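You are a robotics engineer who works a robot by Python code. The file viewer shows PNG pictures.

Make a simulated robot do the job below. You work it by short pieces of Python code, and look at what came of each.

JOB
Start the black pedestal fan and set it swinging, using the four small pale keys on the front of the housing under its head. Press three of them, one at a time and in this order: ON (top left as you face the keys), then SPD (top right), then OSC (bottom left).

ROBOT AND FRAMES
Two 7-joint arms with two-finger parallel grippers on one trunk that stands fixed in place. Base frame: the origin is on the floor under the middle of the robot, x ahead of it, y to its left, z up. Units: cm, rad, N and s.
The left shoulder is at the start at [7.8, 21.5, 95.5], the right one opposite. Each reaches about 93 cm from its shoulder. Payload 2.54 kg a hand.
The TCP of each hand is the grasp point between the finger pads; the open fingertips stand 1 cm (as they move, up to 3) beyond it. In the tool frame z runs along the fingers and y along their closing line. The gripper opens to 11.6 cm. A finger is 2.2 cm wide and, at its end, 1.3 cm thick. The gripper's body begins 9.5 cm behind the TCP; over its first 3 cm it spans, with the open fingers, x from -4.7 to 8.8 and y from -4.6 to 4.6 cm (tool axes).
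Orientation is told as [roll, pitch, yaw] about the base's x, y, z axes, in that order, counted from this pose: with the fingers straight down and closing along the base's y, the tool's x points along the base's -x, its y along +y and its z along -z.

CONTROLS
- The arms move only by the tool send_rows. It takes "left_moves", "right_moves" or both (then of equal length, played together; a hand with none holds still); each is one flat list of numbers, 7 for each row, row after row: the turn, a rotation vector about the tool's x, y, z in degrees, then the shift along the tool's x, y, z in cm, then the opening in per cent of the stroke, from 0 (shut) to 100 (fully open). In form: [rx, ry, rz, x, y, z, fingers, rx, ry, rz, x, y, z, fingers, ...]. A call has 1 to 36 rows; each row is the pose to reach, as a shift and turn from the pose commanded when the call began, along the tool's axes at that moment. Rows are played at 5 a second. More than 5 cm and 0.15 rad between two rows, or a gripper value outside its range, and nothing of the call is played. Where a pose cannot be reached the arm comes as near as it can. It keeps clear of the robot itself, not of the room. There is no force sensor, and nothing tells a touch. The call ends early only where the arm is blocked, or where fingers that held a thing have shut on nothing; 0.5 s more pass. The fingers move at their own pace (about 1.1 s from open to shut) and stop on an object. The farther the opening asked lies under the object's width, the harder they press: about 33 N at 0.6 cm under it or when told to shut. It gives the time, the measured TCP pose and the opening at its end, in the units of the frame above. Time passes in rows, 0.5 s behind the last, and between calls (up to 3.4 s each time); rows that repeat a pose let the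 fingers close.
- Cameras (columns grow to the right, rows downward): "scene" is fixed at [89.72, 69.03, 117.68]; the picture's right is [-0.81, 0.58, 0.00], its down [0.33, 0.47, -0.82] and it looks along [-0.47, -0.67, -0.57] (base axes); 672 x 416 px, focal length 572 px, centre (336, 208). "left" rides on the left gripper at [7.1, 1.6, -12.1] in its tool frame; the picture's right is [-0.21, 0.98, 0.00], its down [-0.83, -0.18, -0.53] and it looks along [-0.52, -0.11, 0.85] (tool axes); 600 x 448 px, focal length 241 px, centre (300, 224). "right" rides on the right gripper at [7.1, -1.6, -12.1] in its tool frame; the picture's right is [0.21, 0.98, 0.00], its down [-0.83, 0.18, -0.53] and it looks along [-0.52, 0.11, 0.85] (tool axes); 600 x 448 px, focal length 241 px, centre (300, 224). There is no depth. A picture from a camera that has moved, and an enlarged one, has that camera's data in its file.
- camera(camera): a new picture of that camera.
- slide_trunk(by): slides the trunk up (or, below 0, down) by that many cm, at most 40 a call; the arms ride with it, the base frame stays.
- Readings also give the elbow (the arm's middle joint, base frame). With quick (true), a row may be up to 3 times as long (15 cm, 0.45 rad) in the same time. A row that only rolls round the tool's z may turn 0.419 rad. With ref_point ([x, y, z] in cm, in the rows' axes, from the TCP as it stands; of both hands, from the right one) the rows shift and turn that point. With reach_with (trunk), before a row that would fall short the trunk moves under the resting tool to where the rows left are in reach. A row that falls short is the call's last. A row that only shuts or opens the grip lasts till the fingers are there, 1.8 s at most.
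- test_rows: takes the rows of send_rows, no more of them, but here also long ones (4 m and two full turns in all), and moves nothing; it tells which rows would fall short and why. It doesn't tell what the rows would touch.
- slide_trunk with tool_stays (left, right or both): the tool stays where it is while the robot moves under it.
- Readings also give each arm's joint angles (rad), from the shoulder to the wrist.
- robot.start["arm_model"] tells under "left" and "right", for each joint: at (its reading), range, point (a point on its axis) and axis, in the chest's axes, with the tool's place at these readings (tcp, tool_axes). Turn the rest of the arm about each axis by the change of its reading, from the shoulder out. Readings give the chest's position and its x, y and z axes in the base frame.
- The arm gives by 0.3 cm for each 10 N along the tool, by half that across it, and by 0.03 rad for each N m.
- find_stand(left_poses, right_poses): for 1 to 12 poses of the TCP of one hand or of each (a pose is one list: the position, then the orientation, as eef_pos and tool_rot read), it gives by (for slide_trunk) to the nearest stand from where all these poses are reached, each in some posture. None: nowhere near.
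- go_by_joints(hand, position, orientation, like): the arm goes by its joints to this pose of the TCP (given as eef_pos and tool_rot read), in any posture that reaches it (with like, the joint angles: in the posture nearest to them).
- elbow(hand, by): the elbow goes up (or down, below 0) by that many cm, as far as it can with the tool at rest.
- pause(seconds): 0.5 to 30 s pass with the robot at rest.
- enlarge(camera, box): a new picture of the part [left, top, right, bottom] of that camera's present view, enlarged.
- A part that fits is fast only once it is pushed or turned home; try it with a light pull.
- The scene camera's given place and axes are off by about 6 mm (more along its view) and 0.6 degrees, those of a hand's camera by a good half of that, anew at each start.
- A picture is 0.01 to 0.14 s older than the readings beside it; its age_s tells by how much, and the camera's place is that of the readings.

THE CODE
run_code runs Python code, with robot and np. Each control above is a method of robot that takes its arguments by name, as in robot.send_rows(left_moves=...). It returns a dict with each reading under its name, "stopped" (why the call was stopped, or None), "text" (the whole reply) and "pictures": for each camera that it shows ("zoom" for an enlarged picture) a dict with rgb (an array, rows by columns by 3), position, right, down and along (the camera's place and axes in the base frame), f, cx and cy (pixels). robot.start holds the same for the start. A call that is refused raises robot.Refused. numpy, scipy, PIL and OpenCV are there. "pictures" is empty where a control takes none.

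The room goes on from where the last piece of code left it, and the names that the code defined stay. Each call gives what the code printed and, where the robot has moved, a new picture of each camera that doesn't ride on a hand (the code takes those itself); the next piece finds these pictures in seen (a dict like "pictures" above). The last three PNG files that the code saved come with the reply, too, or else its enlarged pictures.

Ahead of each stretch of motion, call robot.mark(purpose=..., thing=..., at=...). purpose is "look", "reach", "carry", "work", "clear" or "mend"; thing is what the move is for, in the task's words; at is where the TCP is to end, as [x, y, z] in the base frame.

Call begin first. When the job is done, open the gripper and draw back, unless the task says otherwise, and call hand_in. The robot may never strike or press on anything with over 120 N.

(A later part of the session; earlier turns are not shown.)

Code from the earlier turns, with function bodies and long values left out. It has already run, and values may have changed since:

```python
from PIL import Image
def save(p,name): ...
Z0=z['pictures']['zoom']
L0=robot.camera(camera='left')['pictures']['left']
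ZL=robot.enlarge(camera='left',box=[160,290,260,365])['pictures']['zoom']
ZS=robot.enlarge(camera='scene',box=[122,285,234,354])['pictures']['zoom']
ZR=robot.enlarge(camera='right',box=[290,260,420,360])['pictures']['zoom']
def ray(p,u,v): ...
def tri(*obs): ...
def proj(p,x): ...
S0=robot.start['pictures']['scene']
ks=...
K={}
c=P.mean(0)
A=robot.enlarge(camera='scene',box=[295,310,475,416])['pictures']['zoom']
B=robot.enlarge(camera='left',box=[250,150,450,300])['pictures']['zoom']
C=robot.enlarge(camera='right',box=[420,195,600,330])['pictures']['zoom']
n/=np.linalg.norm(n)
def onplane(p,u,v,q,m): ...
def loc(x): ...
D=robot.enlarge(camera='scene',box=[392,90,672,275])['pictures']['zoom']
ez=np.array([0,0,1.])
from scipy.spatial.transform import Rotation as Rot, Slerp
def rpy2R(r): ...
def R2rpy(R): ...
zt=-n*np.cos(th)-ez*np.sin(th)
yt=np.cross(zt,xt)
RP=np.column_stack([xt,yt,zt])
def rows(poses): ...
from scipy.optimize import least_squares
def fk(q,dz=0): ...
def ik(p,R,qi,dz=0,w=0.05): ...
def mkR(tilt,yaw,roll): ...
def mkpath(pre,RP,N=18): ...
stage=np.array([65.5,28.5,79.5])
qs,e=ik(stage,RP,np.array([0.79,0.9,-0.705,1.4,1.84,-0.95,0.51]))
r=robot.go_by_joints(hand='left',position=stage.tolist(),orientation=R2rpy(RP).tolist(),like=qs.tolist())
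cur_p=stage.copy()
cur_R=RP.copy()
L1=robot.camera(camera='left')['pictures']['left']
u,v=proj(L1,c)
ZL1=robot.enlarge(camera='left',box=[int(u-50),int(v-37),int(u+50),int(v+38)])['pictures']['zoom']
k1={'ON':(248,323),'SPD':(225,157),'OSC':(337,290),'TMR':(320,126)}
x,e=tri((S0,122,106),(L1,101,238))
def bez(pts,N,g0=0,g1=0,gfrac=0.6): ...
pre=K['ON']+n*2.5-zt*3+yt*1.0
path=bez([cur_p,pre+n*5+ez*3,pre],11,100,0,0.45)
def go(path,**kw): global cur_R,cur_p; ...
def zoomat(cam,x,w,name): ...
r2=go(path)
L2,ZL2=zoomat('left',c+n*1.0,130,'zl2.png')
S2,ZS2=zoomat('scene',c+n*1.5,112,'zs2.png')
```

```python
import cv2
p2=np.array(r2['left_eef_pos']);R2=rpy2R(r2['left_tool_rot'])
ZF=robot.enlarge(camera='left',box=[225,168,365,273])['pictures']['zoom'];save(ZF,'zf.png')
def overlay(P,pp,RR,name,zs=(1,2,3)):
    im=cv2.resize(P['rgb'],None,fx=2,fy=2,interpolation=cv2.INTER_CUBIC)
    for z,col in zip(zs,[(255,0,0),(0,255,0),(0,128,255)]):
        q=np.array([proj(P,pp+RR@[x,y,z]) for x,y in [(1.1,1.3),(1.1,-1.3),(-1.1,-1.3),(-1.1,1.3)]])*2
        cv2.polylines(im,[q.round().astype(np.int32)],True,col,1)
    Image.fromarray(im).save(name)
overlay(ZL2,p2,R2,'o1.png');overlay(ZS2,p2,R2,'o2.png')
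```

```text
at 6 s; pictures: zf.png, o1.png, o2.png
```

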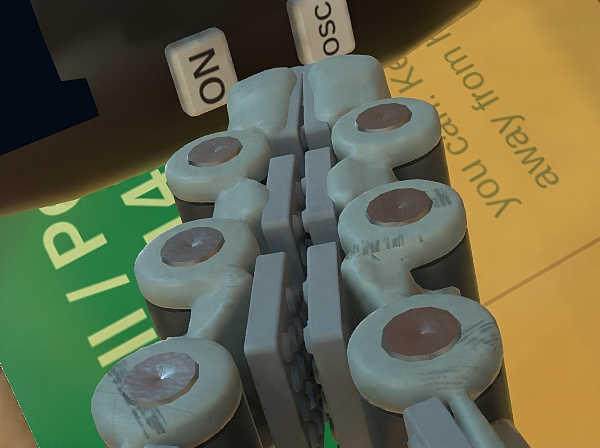

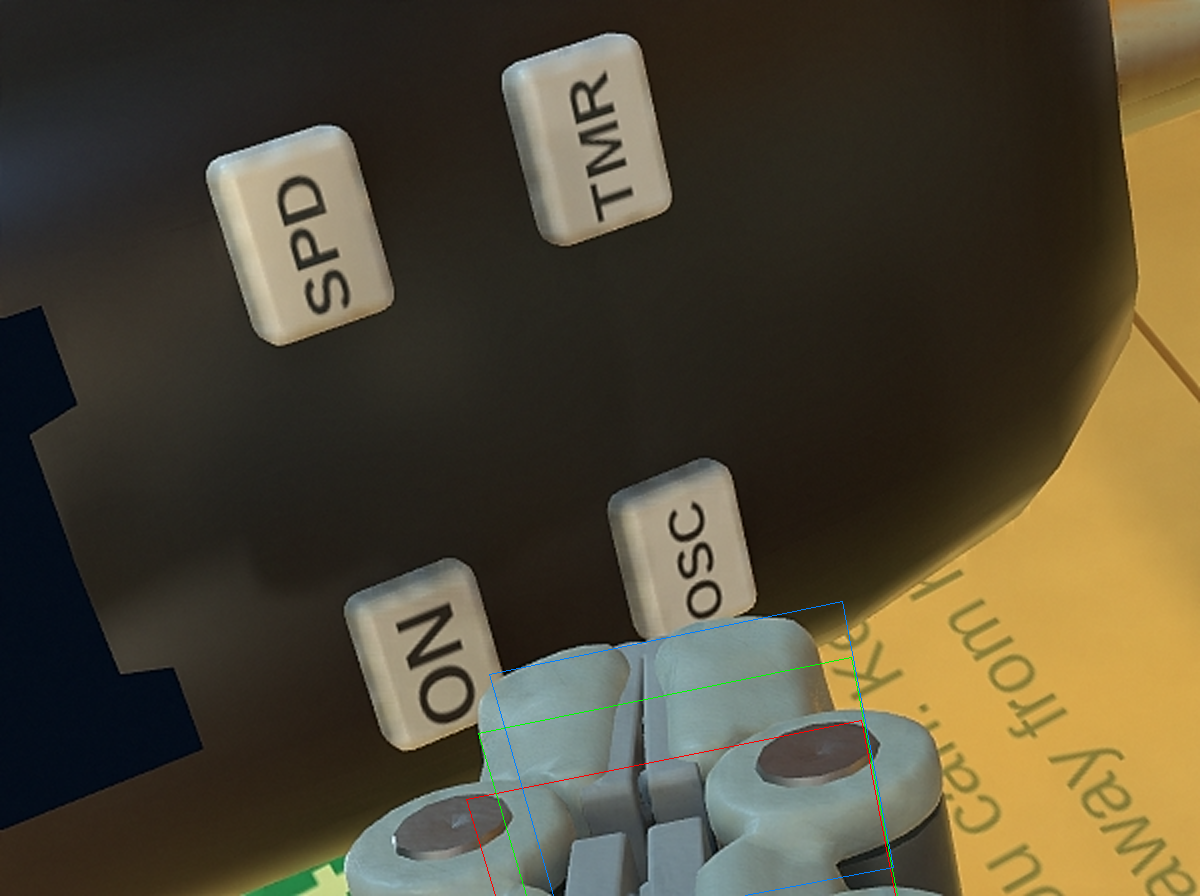

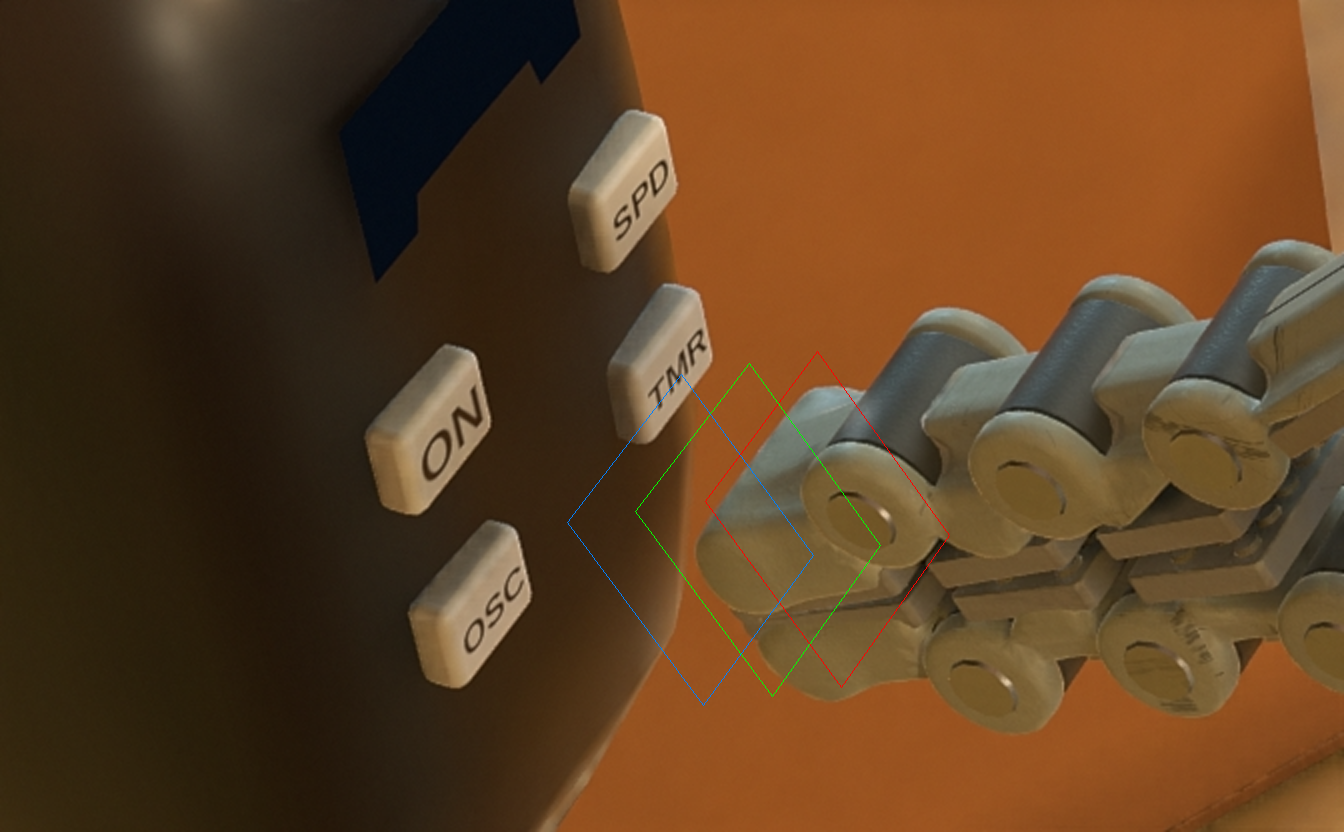

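```python
p0=np.array(robot.start['left_eef_pos']);Rl0=rpy2R(robot.start['left_tool_rot'])
h=lambda u,v:(u/2,v/2)
W={'ON':[(ZS2,'s',h(453,436)),(ZL,'l',(329,269)),(ZL1,'l',(248,323)),(ZL2,'l',h(437,664))],
'SPD':[(ZS2,'s',h(641,200)),(ZL,'l',(228,222)),(ZL1,'l',(225,157)),(ZL2,'l',h(314,244))],
'OSC':[(ZS2,'s',h(494,611)),(ZL,'l',(352,197)),(ZL1,'l',(337,290)),(ZL2,'l',h(695,561))],
'TMR':[(ZS2,'s',h(677,370)),(ZL,'l',(256,151)),(ZL1,'l',(320,126)),(ZL2,'l',h(601,148))],
'tl':[(ZS2,'s',h(340,132)),(ZL,'l',(284,407)),(ZL1,'l',(86,382))],
'bl':[(ZS2,'s',h(376,282)),(ZL,'l',(304,339)),(ZL1,'l',(163,353)),(ZL2,'l',h(203,748))],
'br':[(ZS2,'s',h(580,36)),(ZL,'l',(193,290)),(ZL1,'l',(134,179)),(ZL2,'l',h(42,306))],
'ibl':[(ZS2,'s',h(418,232)),(ZL,'l',(283,330)),(ZL1,'l',(158,320)),(ZL2,'l',h(175,667))],
'ibr':[(ZS2,'s',h(541,83)),(ZL,'l',(216,299)),(ZL1,'l',(140,216)),(ZL2,'l',h(77,403))],
'tr':[(Z0,'s',(335,68)),(ZL,'l',(165,357)),(ZL1,'l',(50,206))]}
for i,(a,b,cc) in enumerate([((227,289),(161,347),(292,286)),((362,229),(154,272),(367,219)),((386,260),(182,272),(384,226)),((248,322),(186,346),(309,290))]):
    W['h%d'%i]=[(A,'s',a),(B,'l',b),(C,'r',cc)]
# hinge discs: (hand pic, scene pic, pose, [minus-y hand, plus-y hand, minus-y scene, plus-y scene])
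HD=[(ZF,ZS2,p2,R2,[(214,151),(383,117),h(860,523),h(982,689)]),(ZF,ZS2,p2,R2,[(193,244),(399,204),h(1031,493),h(1157,673)]),(ZF,ZS2,p2,R2,[(159,376),(421,332),h(1206,462),h(1338,648)]),
(L0,D,p0,Rl0,[(171,236),(434,186),(196,217),(427,361)]),(L0,D,p0,Rl0,[(145,268),(464,210),(201,177),(441,318)]),(L0,D,p0,Rl0,[(111,309),(508,246),(206,135),(456,271)])]
def corr(P,d):
    M=np.column_stack([P['right'],P['down'],P['along']]);M2=M@Rot.from_rotvec(d[3:]).as_matrix()
    Q=dict(P);Q.update(position=P['position']+M@d[:3],right=M2[:,0],down=M2[:,1],along=M2[:,2]);return Q
names=list(W)
def unpack(x):
    cam={'s':x[:6],'l':x[6:12],'r':x[12:18]};pts=x[18:18+3*len(names)].reshape(-1,3);rest=x[18+3*len(names):]
    return cam,pts,rest[0],rest[1:].reshape(-1,4)
def sig(P,X,e): return np.hypot(1.0,e*P['f']/np.linalg.norm(X-P['position']))
def res(x):
    cam,pts,w,dd=unpack(x);o=[]
    o+=list(cam['s']/[.5,.5,.9,.008,.008,.008])+list(cam['l']/[.25,.25,.4,.005,.005,.005])+list(cam['r']/[.25,.25,.4,.005,.005,.005])
    for nm,X in zip(names,pts):
        for P,cn,uv in W[nm]: o+=list((proj(corr(P,cam[cn]),X)-uv)/sig(P,X,.05))
    for (PH,PS,pp,RR,uv),d in zip(HD,dd):
        for j,(P,cn,sx,yz) in enumerate([(PH,'l',1,d[:2]),(PH,'l',1,d[2:]),(PS,'s',-1,d[:2]),(PS,'s',-1,d[2:])]):
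            X=pp+RR@[sx*w,*yz];o+=list((proj(corr(P,cam[cn]),X)-uv[j])/sig(P,X,.03))
        o+=[(d[0]+d[2])/.15,(d[1]-d[3])/.08]
    return np.array(o)
x0=np.r_[np.zeros(18),np.concatenate([tri(*[(P,*uv) for P,_,uv in W[nm]])[0] for nm in names]),1.3,np.concatenate([[-y,z,y,z] for y in(1.3,7) for z in(-1,-3,-6)])]
sol=least_squares(res,x0);cam,pts,w,dd=unpack(sol.x);print(cam,w,dd,np.sqrt(np.mean(sol.fun**2)),np.abs(sol.fun).max())
sd=np.sqrt(np.diag(np.linalg.inv(sol.jac.T@sol.jac)))
for i,(nm,X) in enumerate(zip(names,pts)): print(nm,X,loc(X),sd[18+3*i:21+3*i])
overlay(corr(ZL2,cam['l']),p2,R2,'o1.png',(1,1.5,2));overlay(corr(ZS2,cam['s']),p2,R2,'o2.png',(1,1.5,2))
```

```text
{'s': array([-0.228, -0.413, -1.093, -0.001, -0.004,  0.008]), 'l': array([ 0.166,  0.245, -0.681,  0.001, -0.007, -0.006]), 'r': array([-0.229, -0.051,  0.348,  0.001, -0.006,  0.   ])} 1.1985951230326446 [[-1.281  0.044  1.092  0.063]
 [-1.306 -2.363  1.183 -2.327]
 [-1.363 -4.779  1.231 -4.762]
 [-6.978 -1.692  7.113 -1.632]
 [-7.033 -4.159  7.188 -4.083]
 [-7.044 -6.538  7.219 -6.51 ]] 0.5448362407186854 1.706805350539333
ON [77.879 14.925 64.619] [-1.969 -0.901 64.619] [0.073 0.084 0.064]
SPD [74.795 12.742 64.617] [ 1.81  -0.927 64.617] [0.071 0.094 0.067]
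OSC [77.903 14.9   61.9  ] [-1.975 -0.935 61.9  ] [0.078 0.088 0.07 ]
TMR [74.805 12.72  61.924] [ 1.814 -0.951 61.924] [0.076 0.099 0.075]
tl [78.19  14.685 69.005] [-2.087 -1.275 69.005] [0.069 0.084 0.065]
bl [78.196 14.63  66.825] [-2.06  -1.324 66.825] [0.07  0.081 0.058]
br [74.946 12.342 66.829] [ 1.914 -1.342 66.829] [0.067 0.091 0.061]
ibl [77.555 14.18  66.821] [-1.277 -1.326 66.821] [0.07  0.083 0.059]
ibr [75.589 12.809 66.827] [ 1.12  -1.326 66.827] [0.068 0.089 0.06 ]
tr [74.929 12.357 69.01 ] [ 1.92 -1.32 69.01] [0.07  0.093 0.068]
h0 [64.126 35.916 64.145] [-2.699 24.184 64.145] [0.062 0.061 0.097]
h1 [59.212 36.578 64.102] [ 0.954 27.538 64.102] [0.059 0.061 0.101]
h2 [59.455 37.906 64.046] [-0.007 28.488 64.046] [0.06  0.06  0.102]
h3 [64.323 37.209 64.045] [-3.6   25.131 64.045] [0.063 0.06  0.098]
at 6 s; pictures: o1.png, o2.png
```

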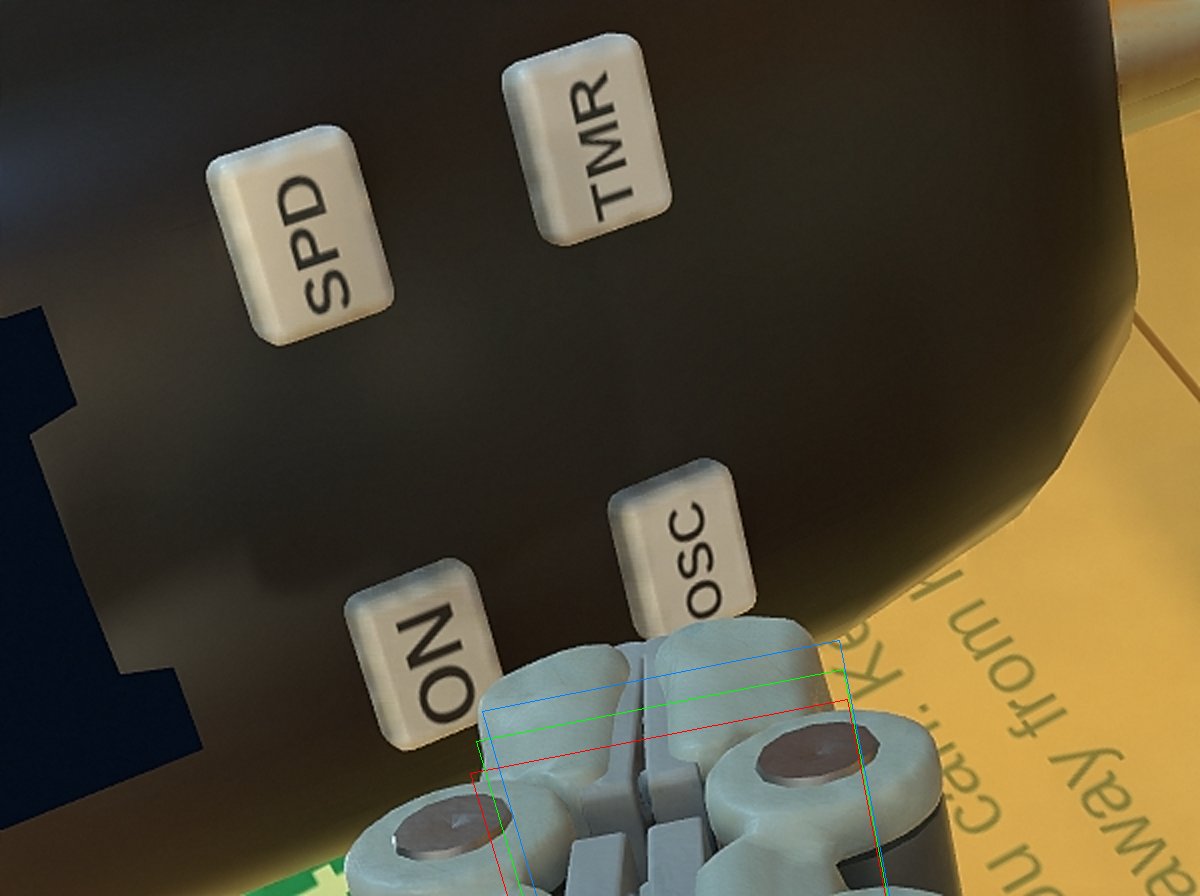

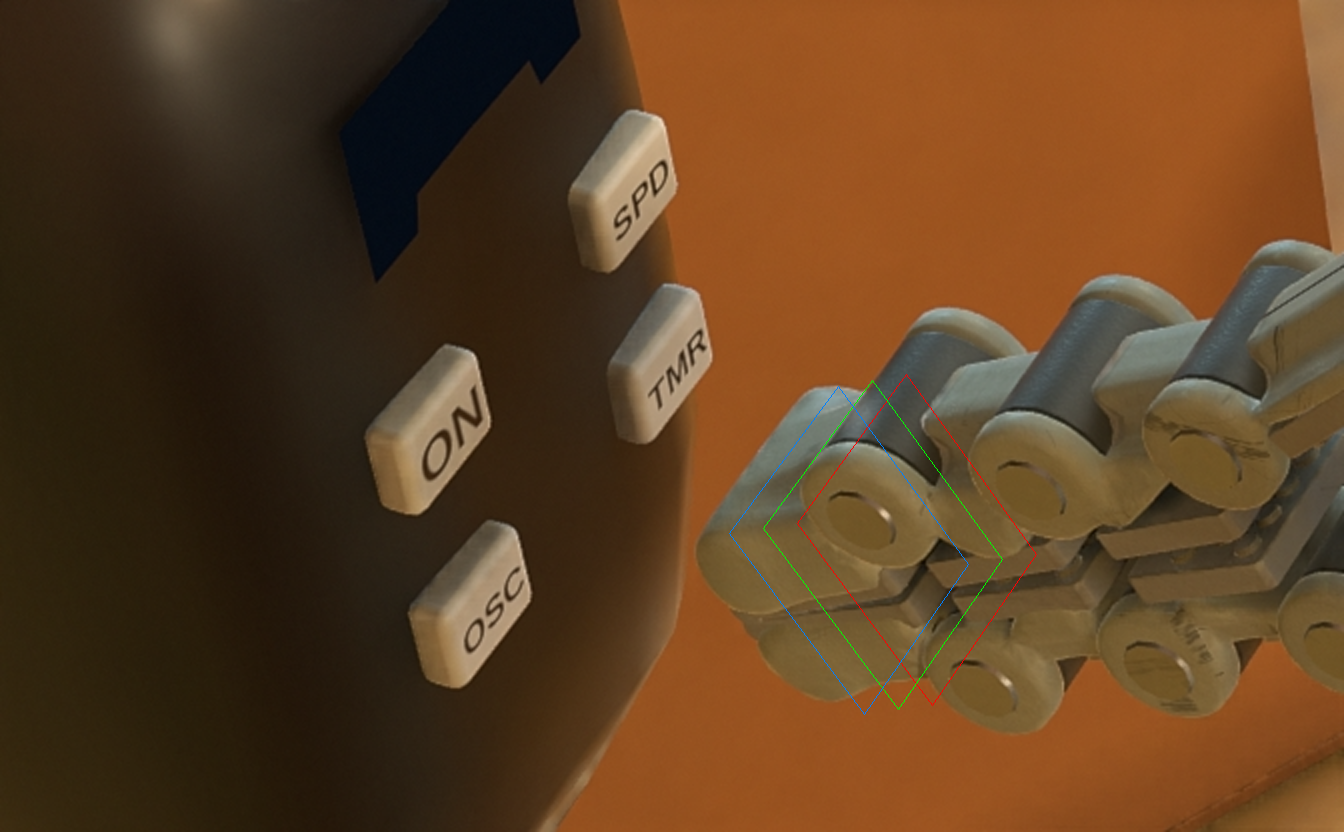

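```python
KK={nm:X.copy() for nm,X in zip(names,pts)}
tip=np.array([0,-1.0,2.62])
def at(k,d): return KK[k]+n*d-RP@tip
print(loc(cur_p+RP@tip),loc(KK['ON']))
end=at('ON',-0.32)
robot.mark(purpose='work',thing='ON key',at=end.tolist())
r3=go(bez([cur_p,at('ON',1.2),end],7))
L3,ZL3=zoomat('left',c-n*0.9+ez*1.5,170,'zl3.png');save(L3,'l3.png')
S3,ZS3=zoomat('scene',c+n*1.5,112,'zs3.png')
```

```text
[-1.835  2.83  64.942] [-1.969 -0.901 64.619]
stopped None t 7.2 aim [76.47  16.945 64.967] got [76.31, 17.14, 64.99] [-1.086, 0.002, 0.611] 0.02 [0.846, 0.599, -0.735, 1.077, 1.791, -0.862, 0.487] [31.07, 40.14, 77.02]
at 7 s; pictures: scene, zl3.png, l3.png, zs3.png
```

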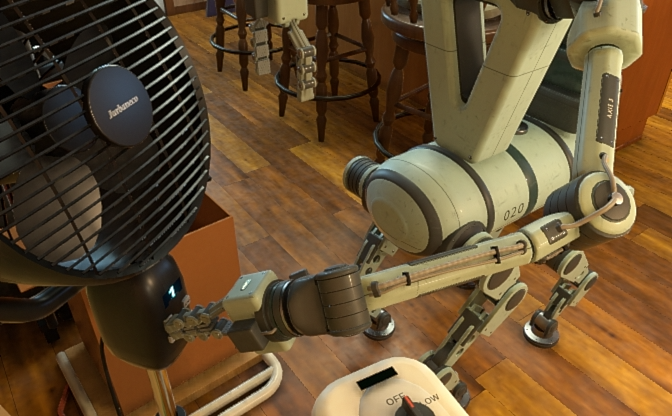

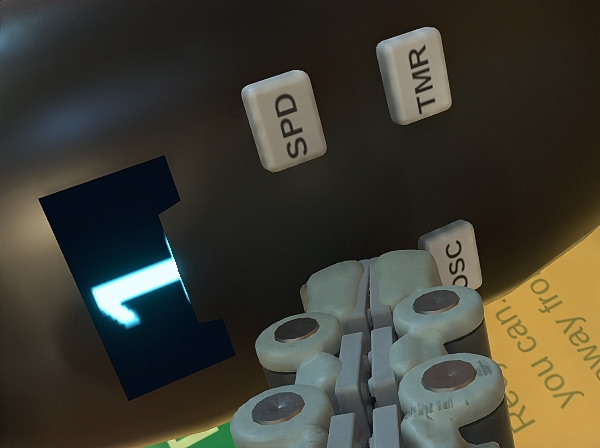

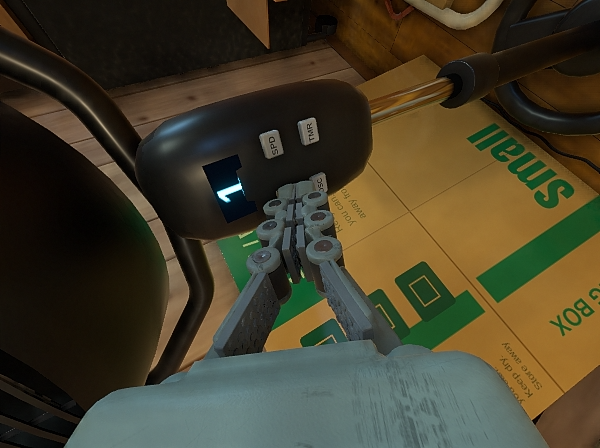

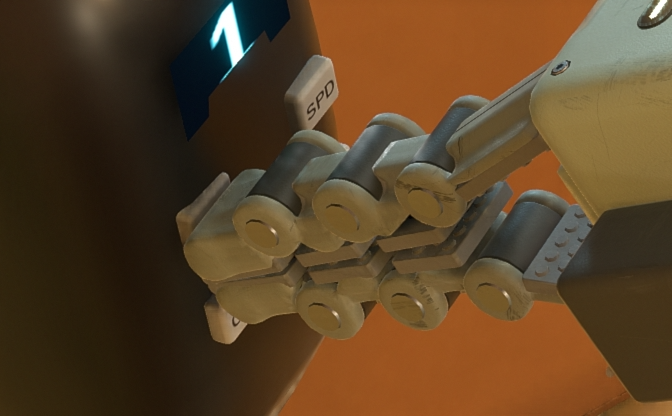

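```python
def hop(a,b,depth=-0.29):
    fs=[(0,0.15),(0.02,0.9),(0.18,1.55),(0.5,1.8),(0.82,1.6),(0.98,1.05),(1,0.45),(1,0.0),(1,depth)]
    return [((1-f)*at(a,d)+f*at(b,d),RP,0) for f,d in fs]
path=hop('ON','SPD')
robot.mark(purpose='work',thing='SPD key',at=path[-1][0].tolist())
r4=go(path)
L4,ZL4=zoomat('left',c-n*0.9+ez*1.5,170,'zl4.png');save(L4,'l4.png')
S4,ZS4=zoomat('scene',c+n*1.5+ez,125,'zs4.png')
```

```text
stopped None t 9.5 aim [73.368 14.786 64.964] got [73.25, 14.87, 65.02] [-1.084, 0.002, 0.61] 0.02 [0.773, 0.654, -0.75, 1.265, 1.726, -0.792, 0.618] [28.76, 41.56, 75.96]
at 10 s; pictures: scene, zl4.png, l4.png, zs4.png
```

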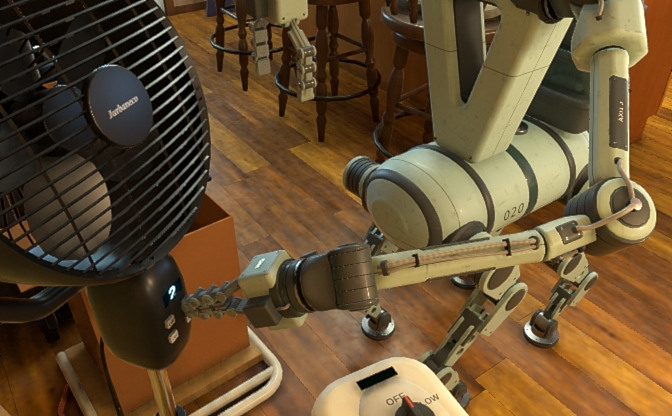

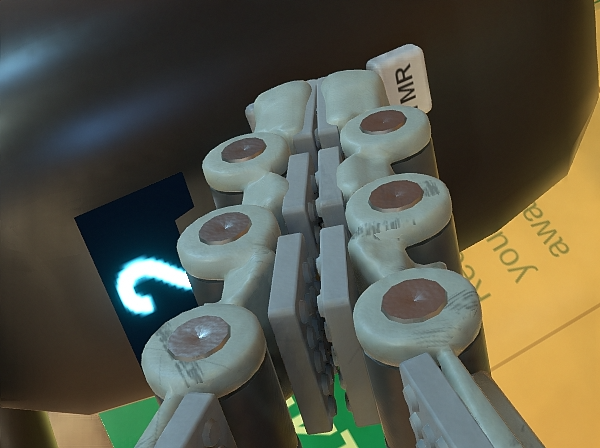

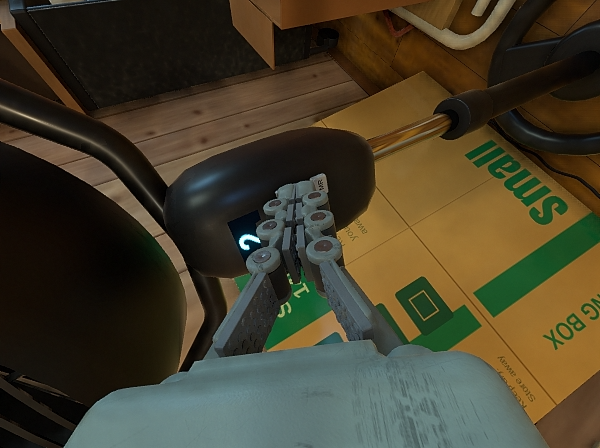

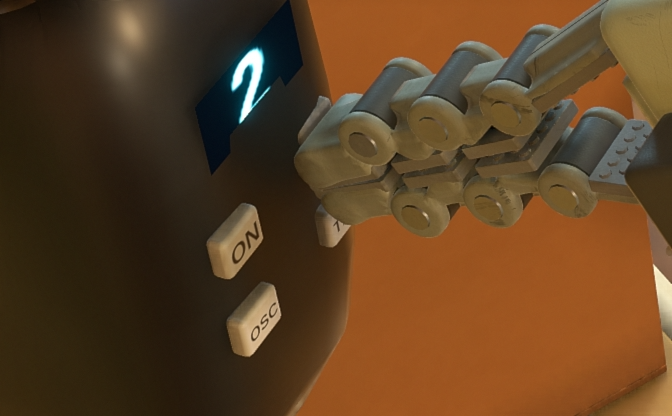

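```python
path=hop('SPD','OSC',-0.30)
e=path[-1][0];home=np.array([55.,33.,80.])
back=bez([e,e+n*9+ez*2.5,np.array([63,30,78.]),home],13)
back=[(p,R,float(np.clip((i-6)*20,0,100))) for i,(p,R,g) in enumerate(back)]
tt=robot.test_rows(left_moves=rows(path+back))['text'];print(tt)
if 'every row is in reach' in tt:
    robot.mark(purpose='work',thing='OSC key',at=e.tolist())
    r5=go(path)
    S5,ZS5=zoomat('scene',c+n*1.5+ez,135,'zs5.png')
    robot.mark(purpose='clear',thing='black pedestal fan',at=home.tolist())
    r6=go(back)
    L6=robot.camera(camera='left')['pictures']['left'];save(L6,'l6.png')
    S6,ZS6=zoomat('scene',c+n*1.5+ez,135,'zs6.png')
```

```text
every row is in reach
stopped None t 13.8 aim [76.483 16.937 62.247] got [76.4, 17.03, 62.26] [-1.084, 0.003, 0.612] 0.02 [0.813, 0.56, -0.703, 1.021, 1.789, -0.864, 0.419] [31.03, 39.04, 75.66]
stopped None t 16.7 aim [55. 33. 80.] got [55.09, 32.93, 80.08] [-1.08, 0.001, 0.615] 11.56 [0.197, 1.557, -0.309, 1.819, 2.491, -0.77, 0.391] [9.93, 56.37, 94.64]
at 17 s; pictures: scene, zs5.png, l6.png, zs6.png
```

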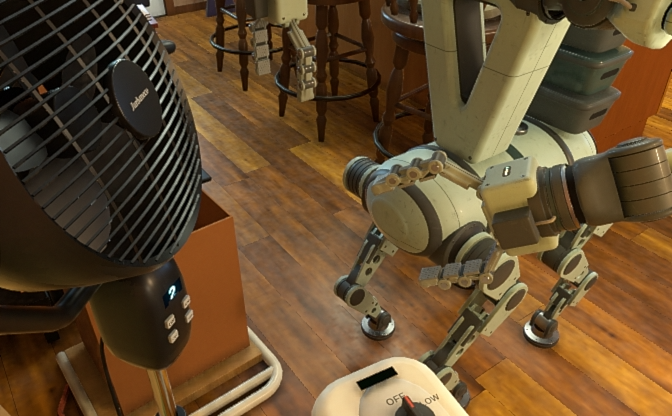

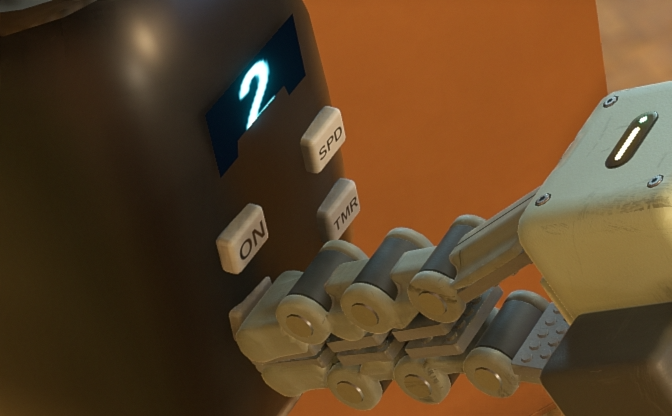

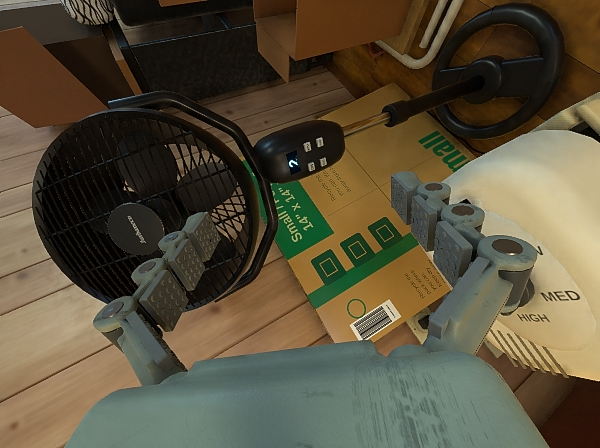

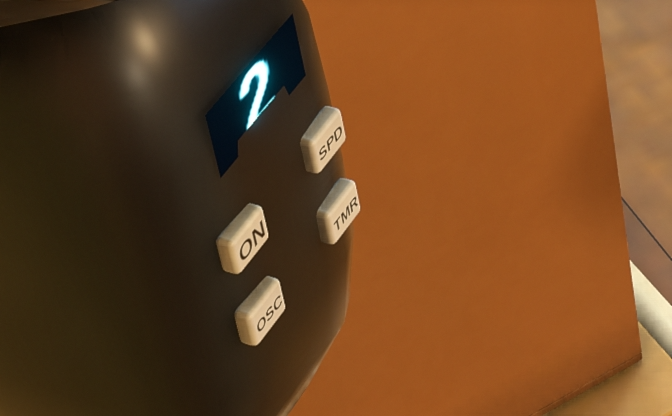

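```python
S7=robot.camera(camera='scene')['pictures']['scene']
Image.fromarray(np.hstack([S0['rgb'][:,:260],S6['rgb'][:,:260],S7['rgb']])).save('cmp.png')
```

```text
at 19 s; pictures: cmp.png
```

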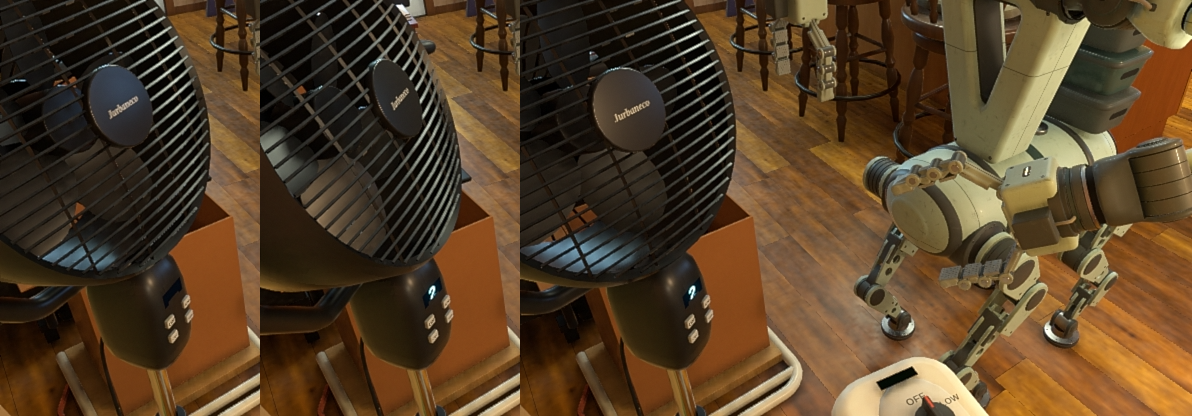

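Request:
hand_in()

```text
Handed in.
```

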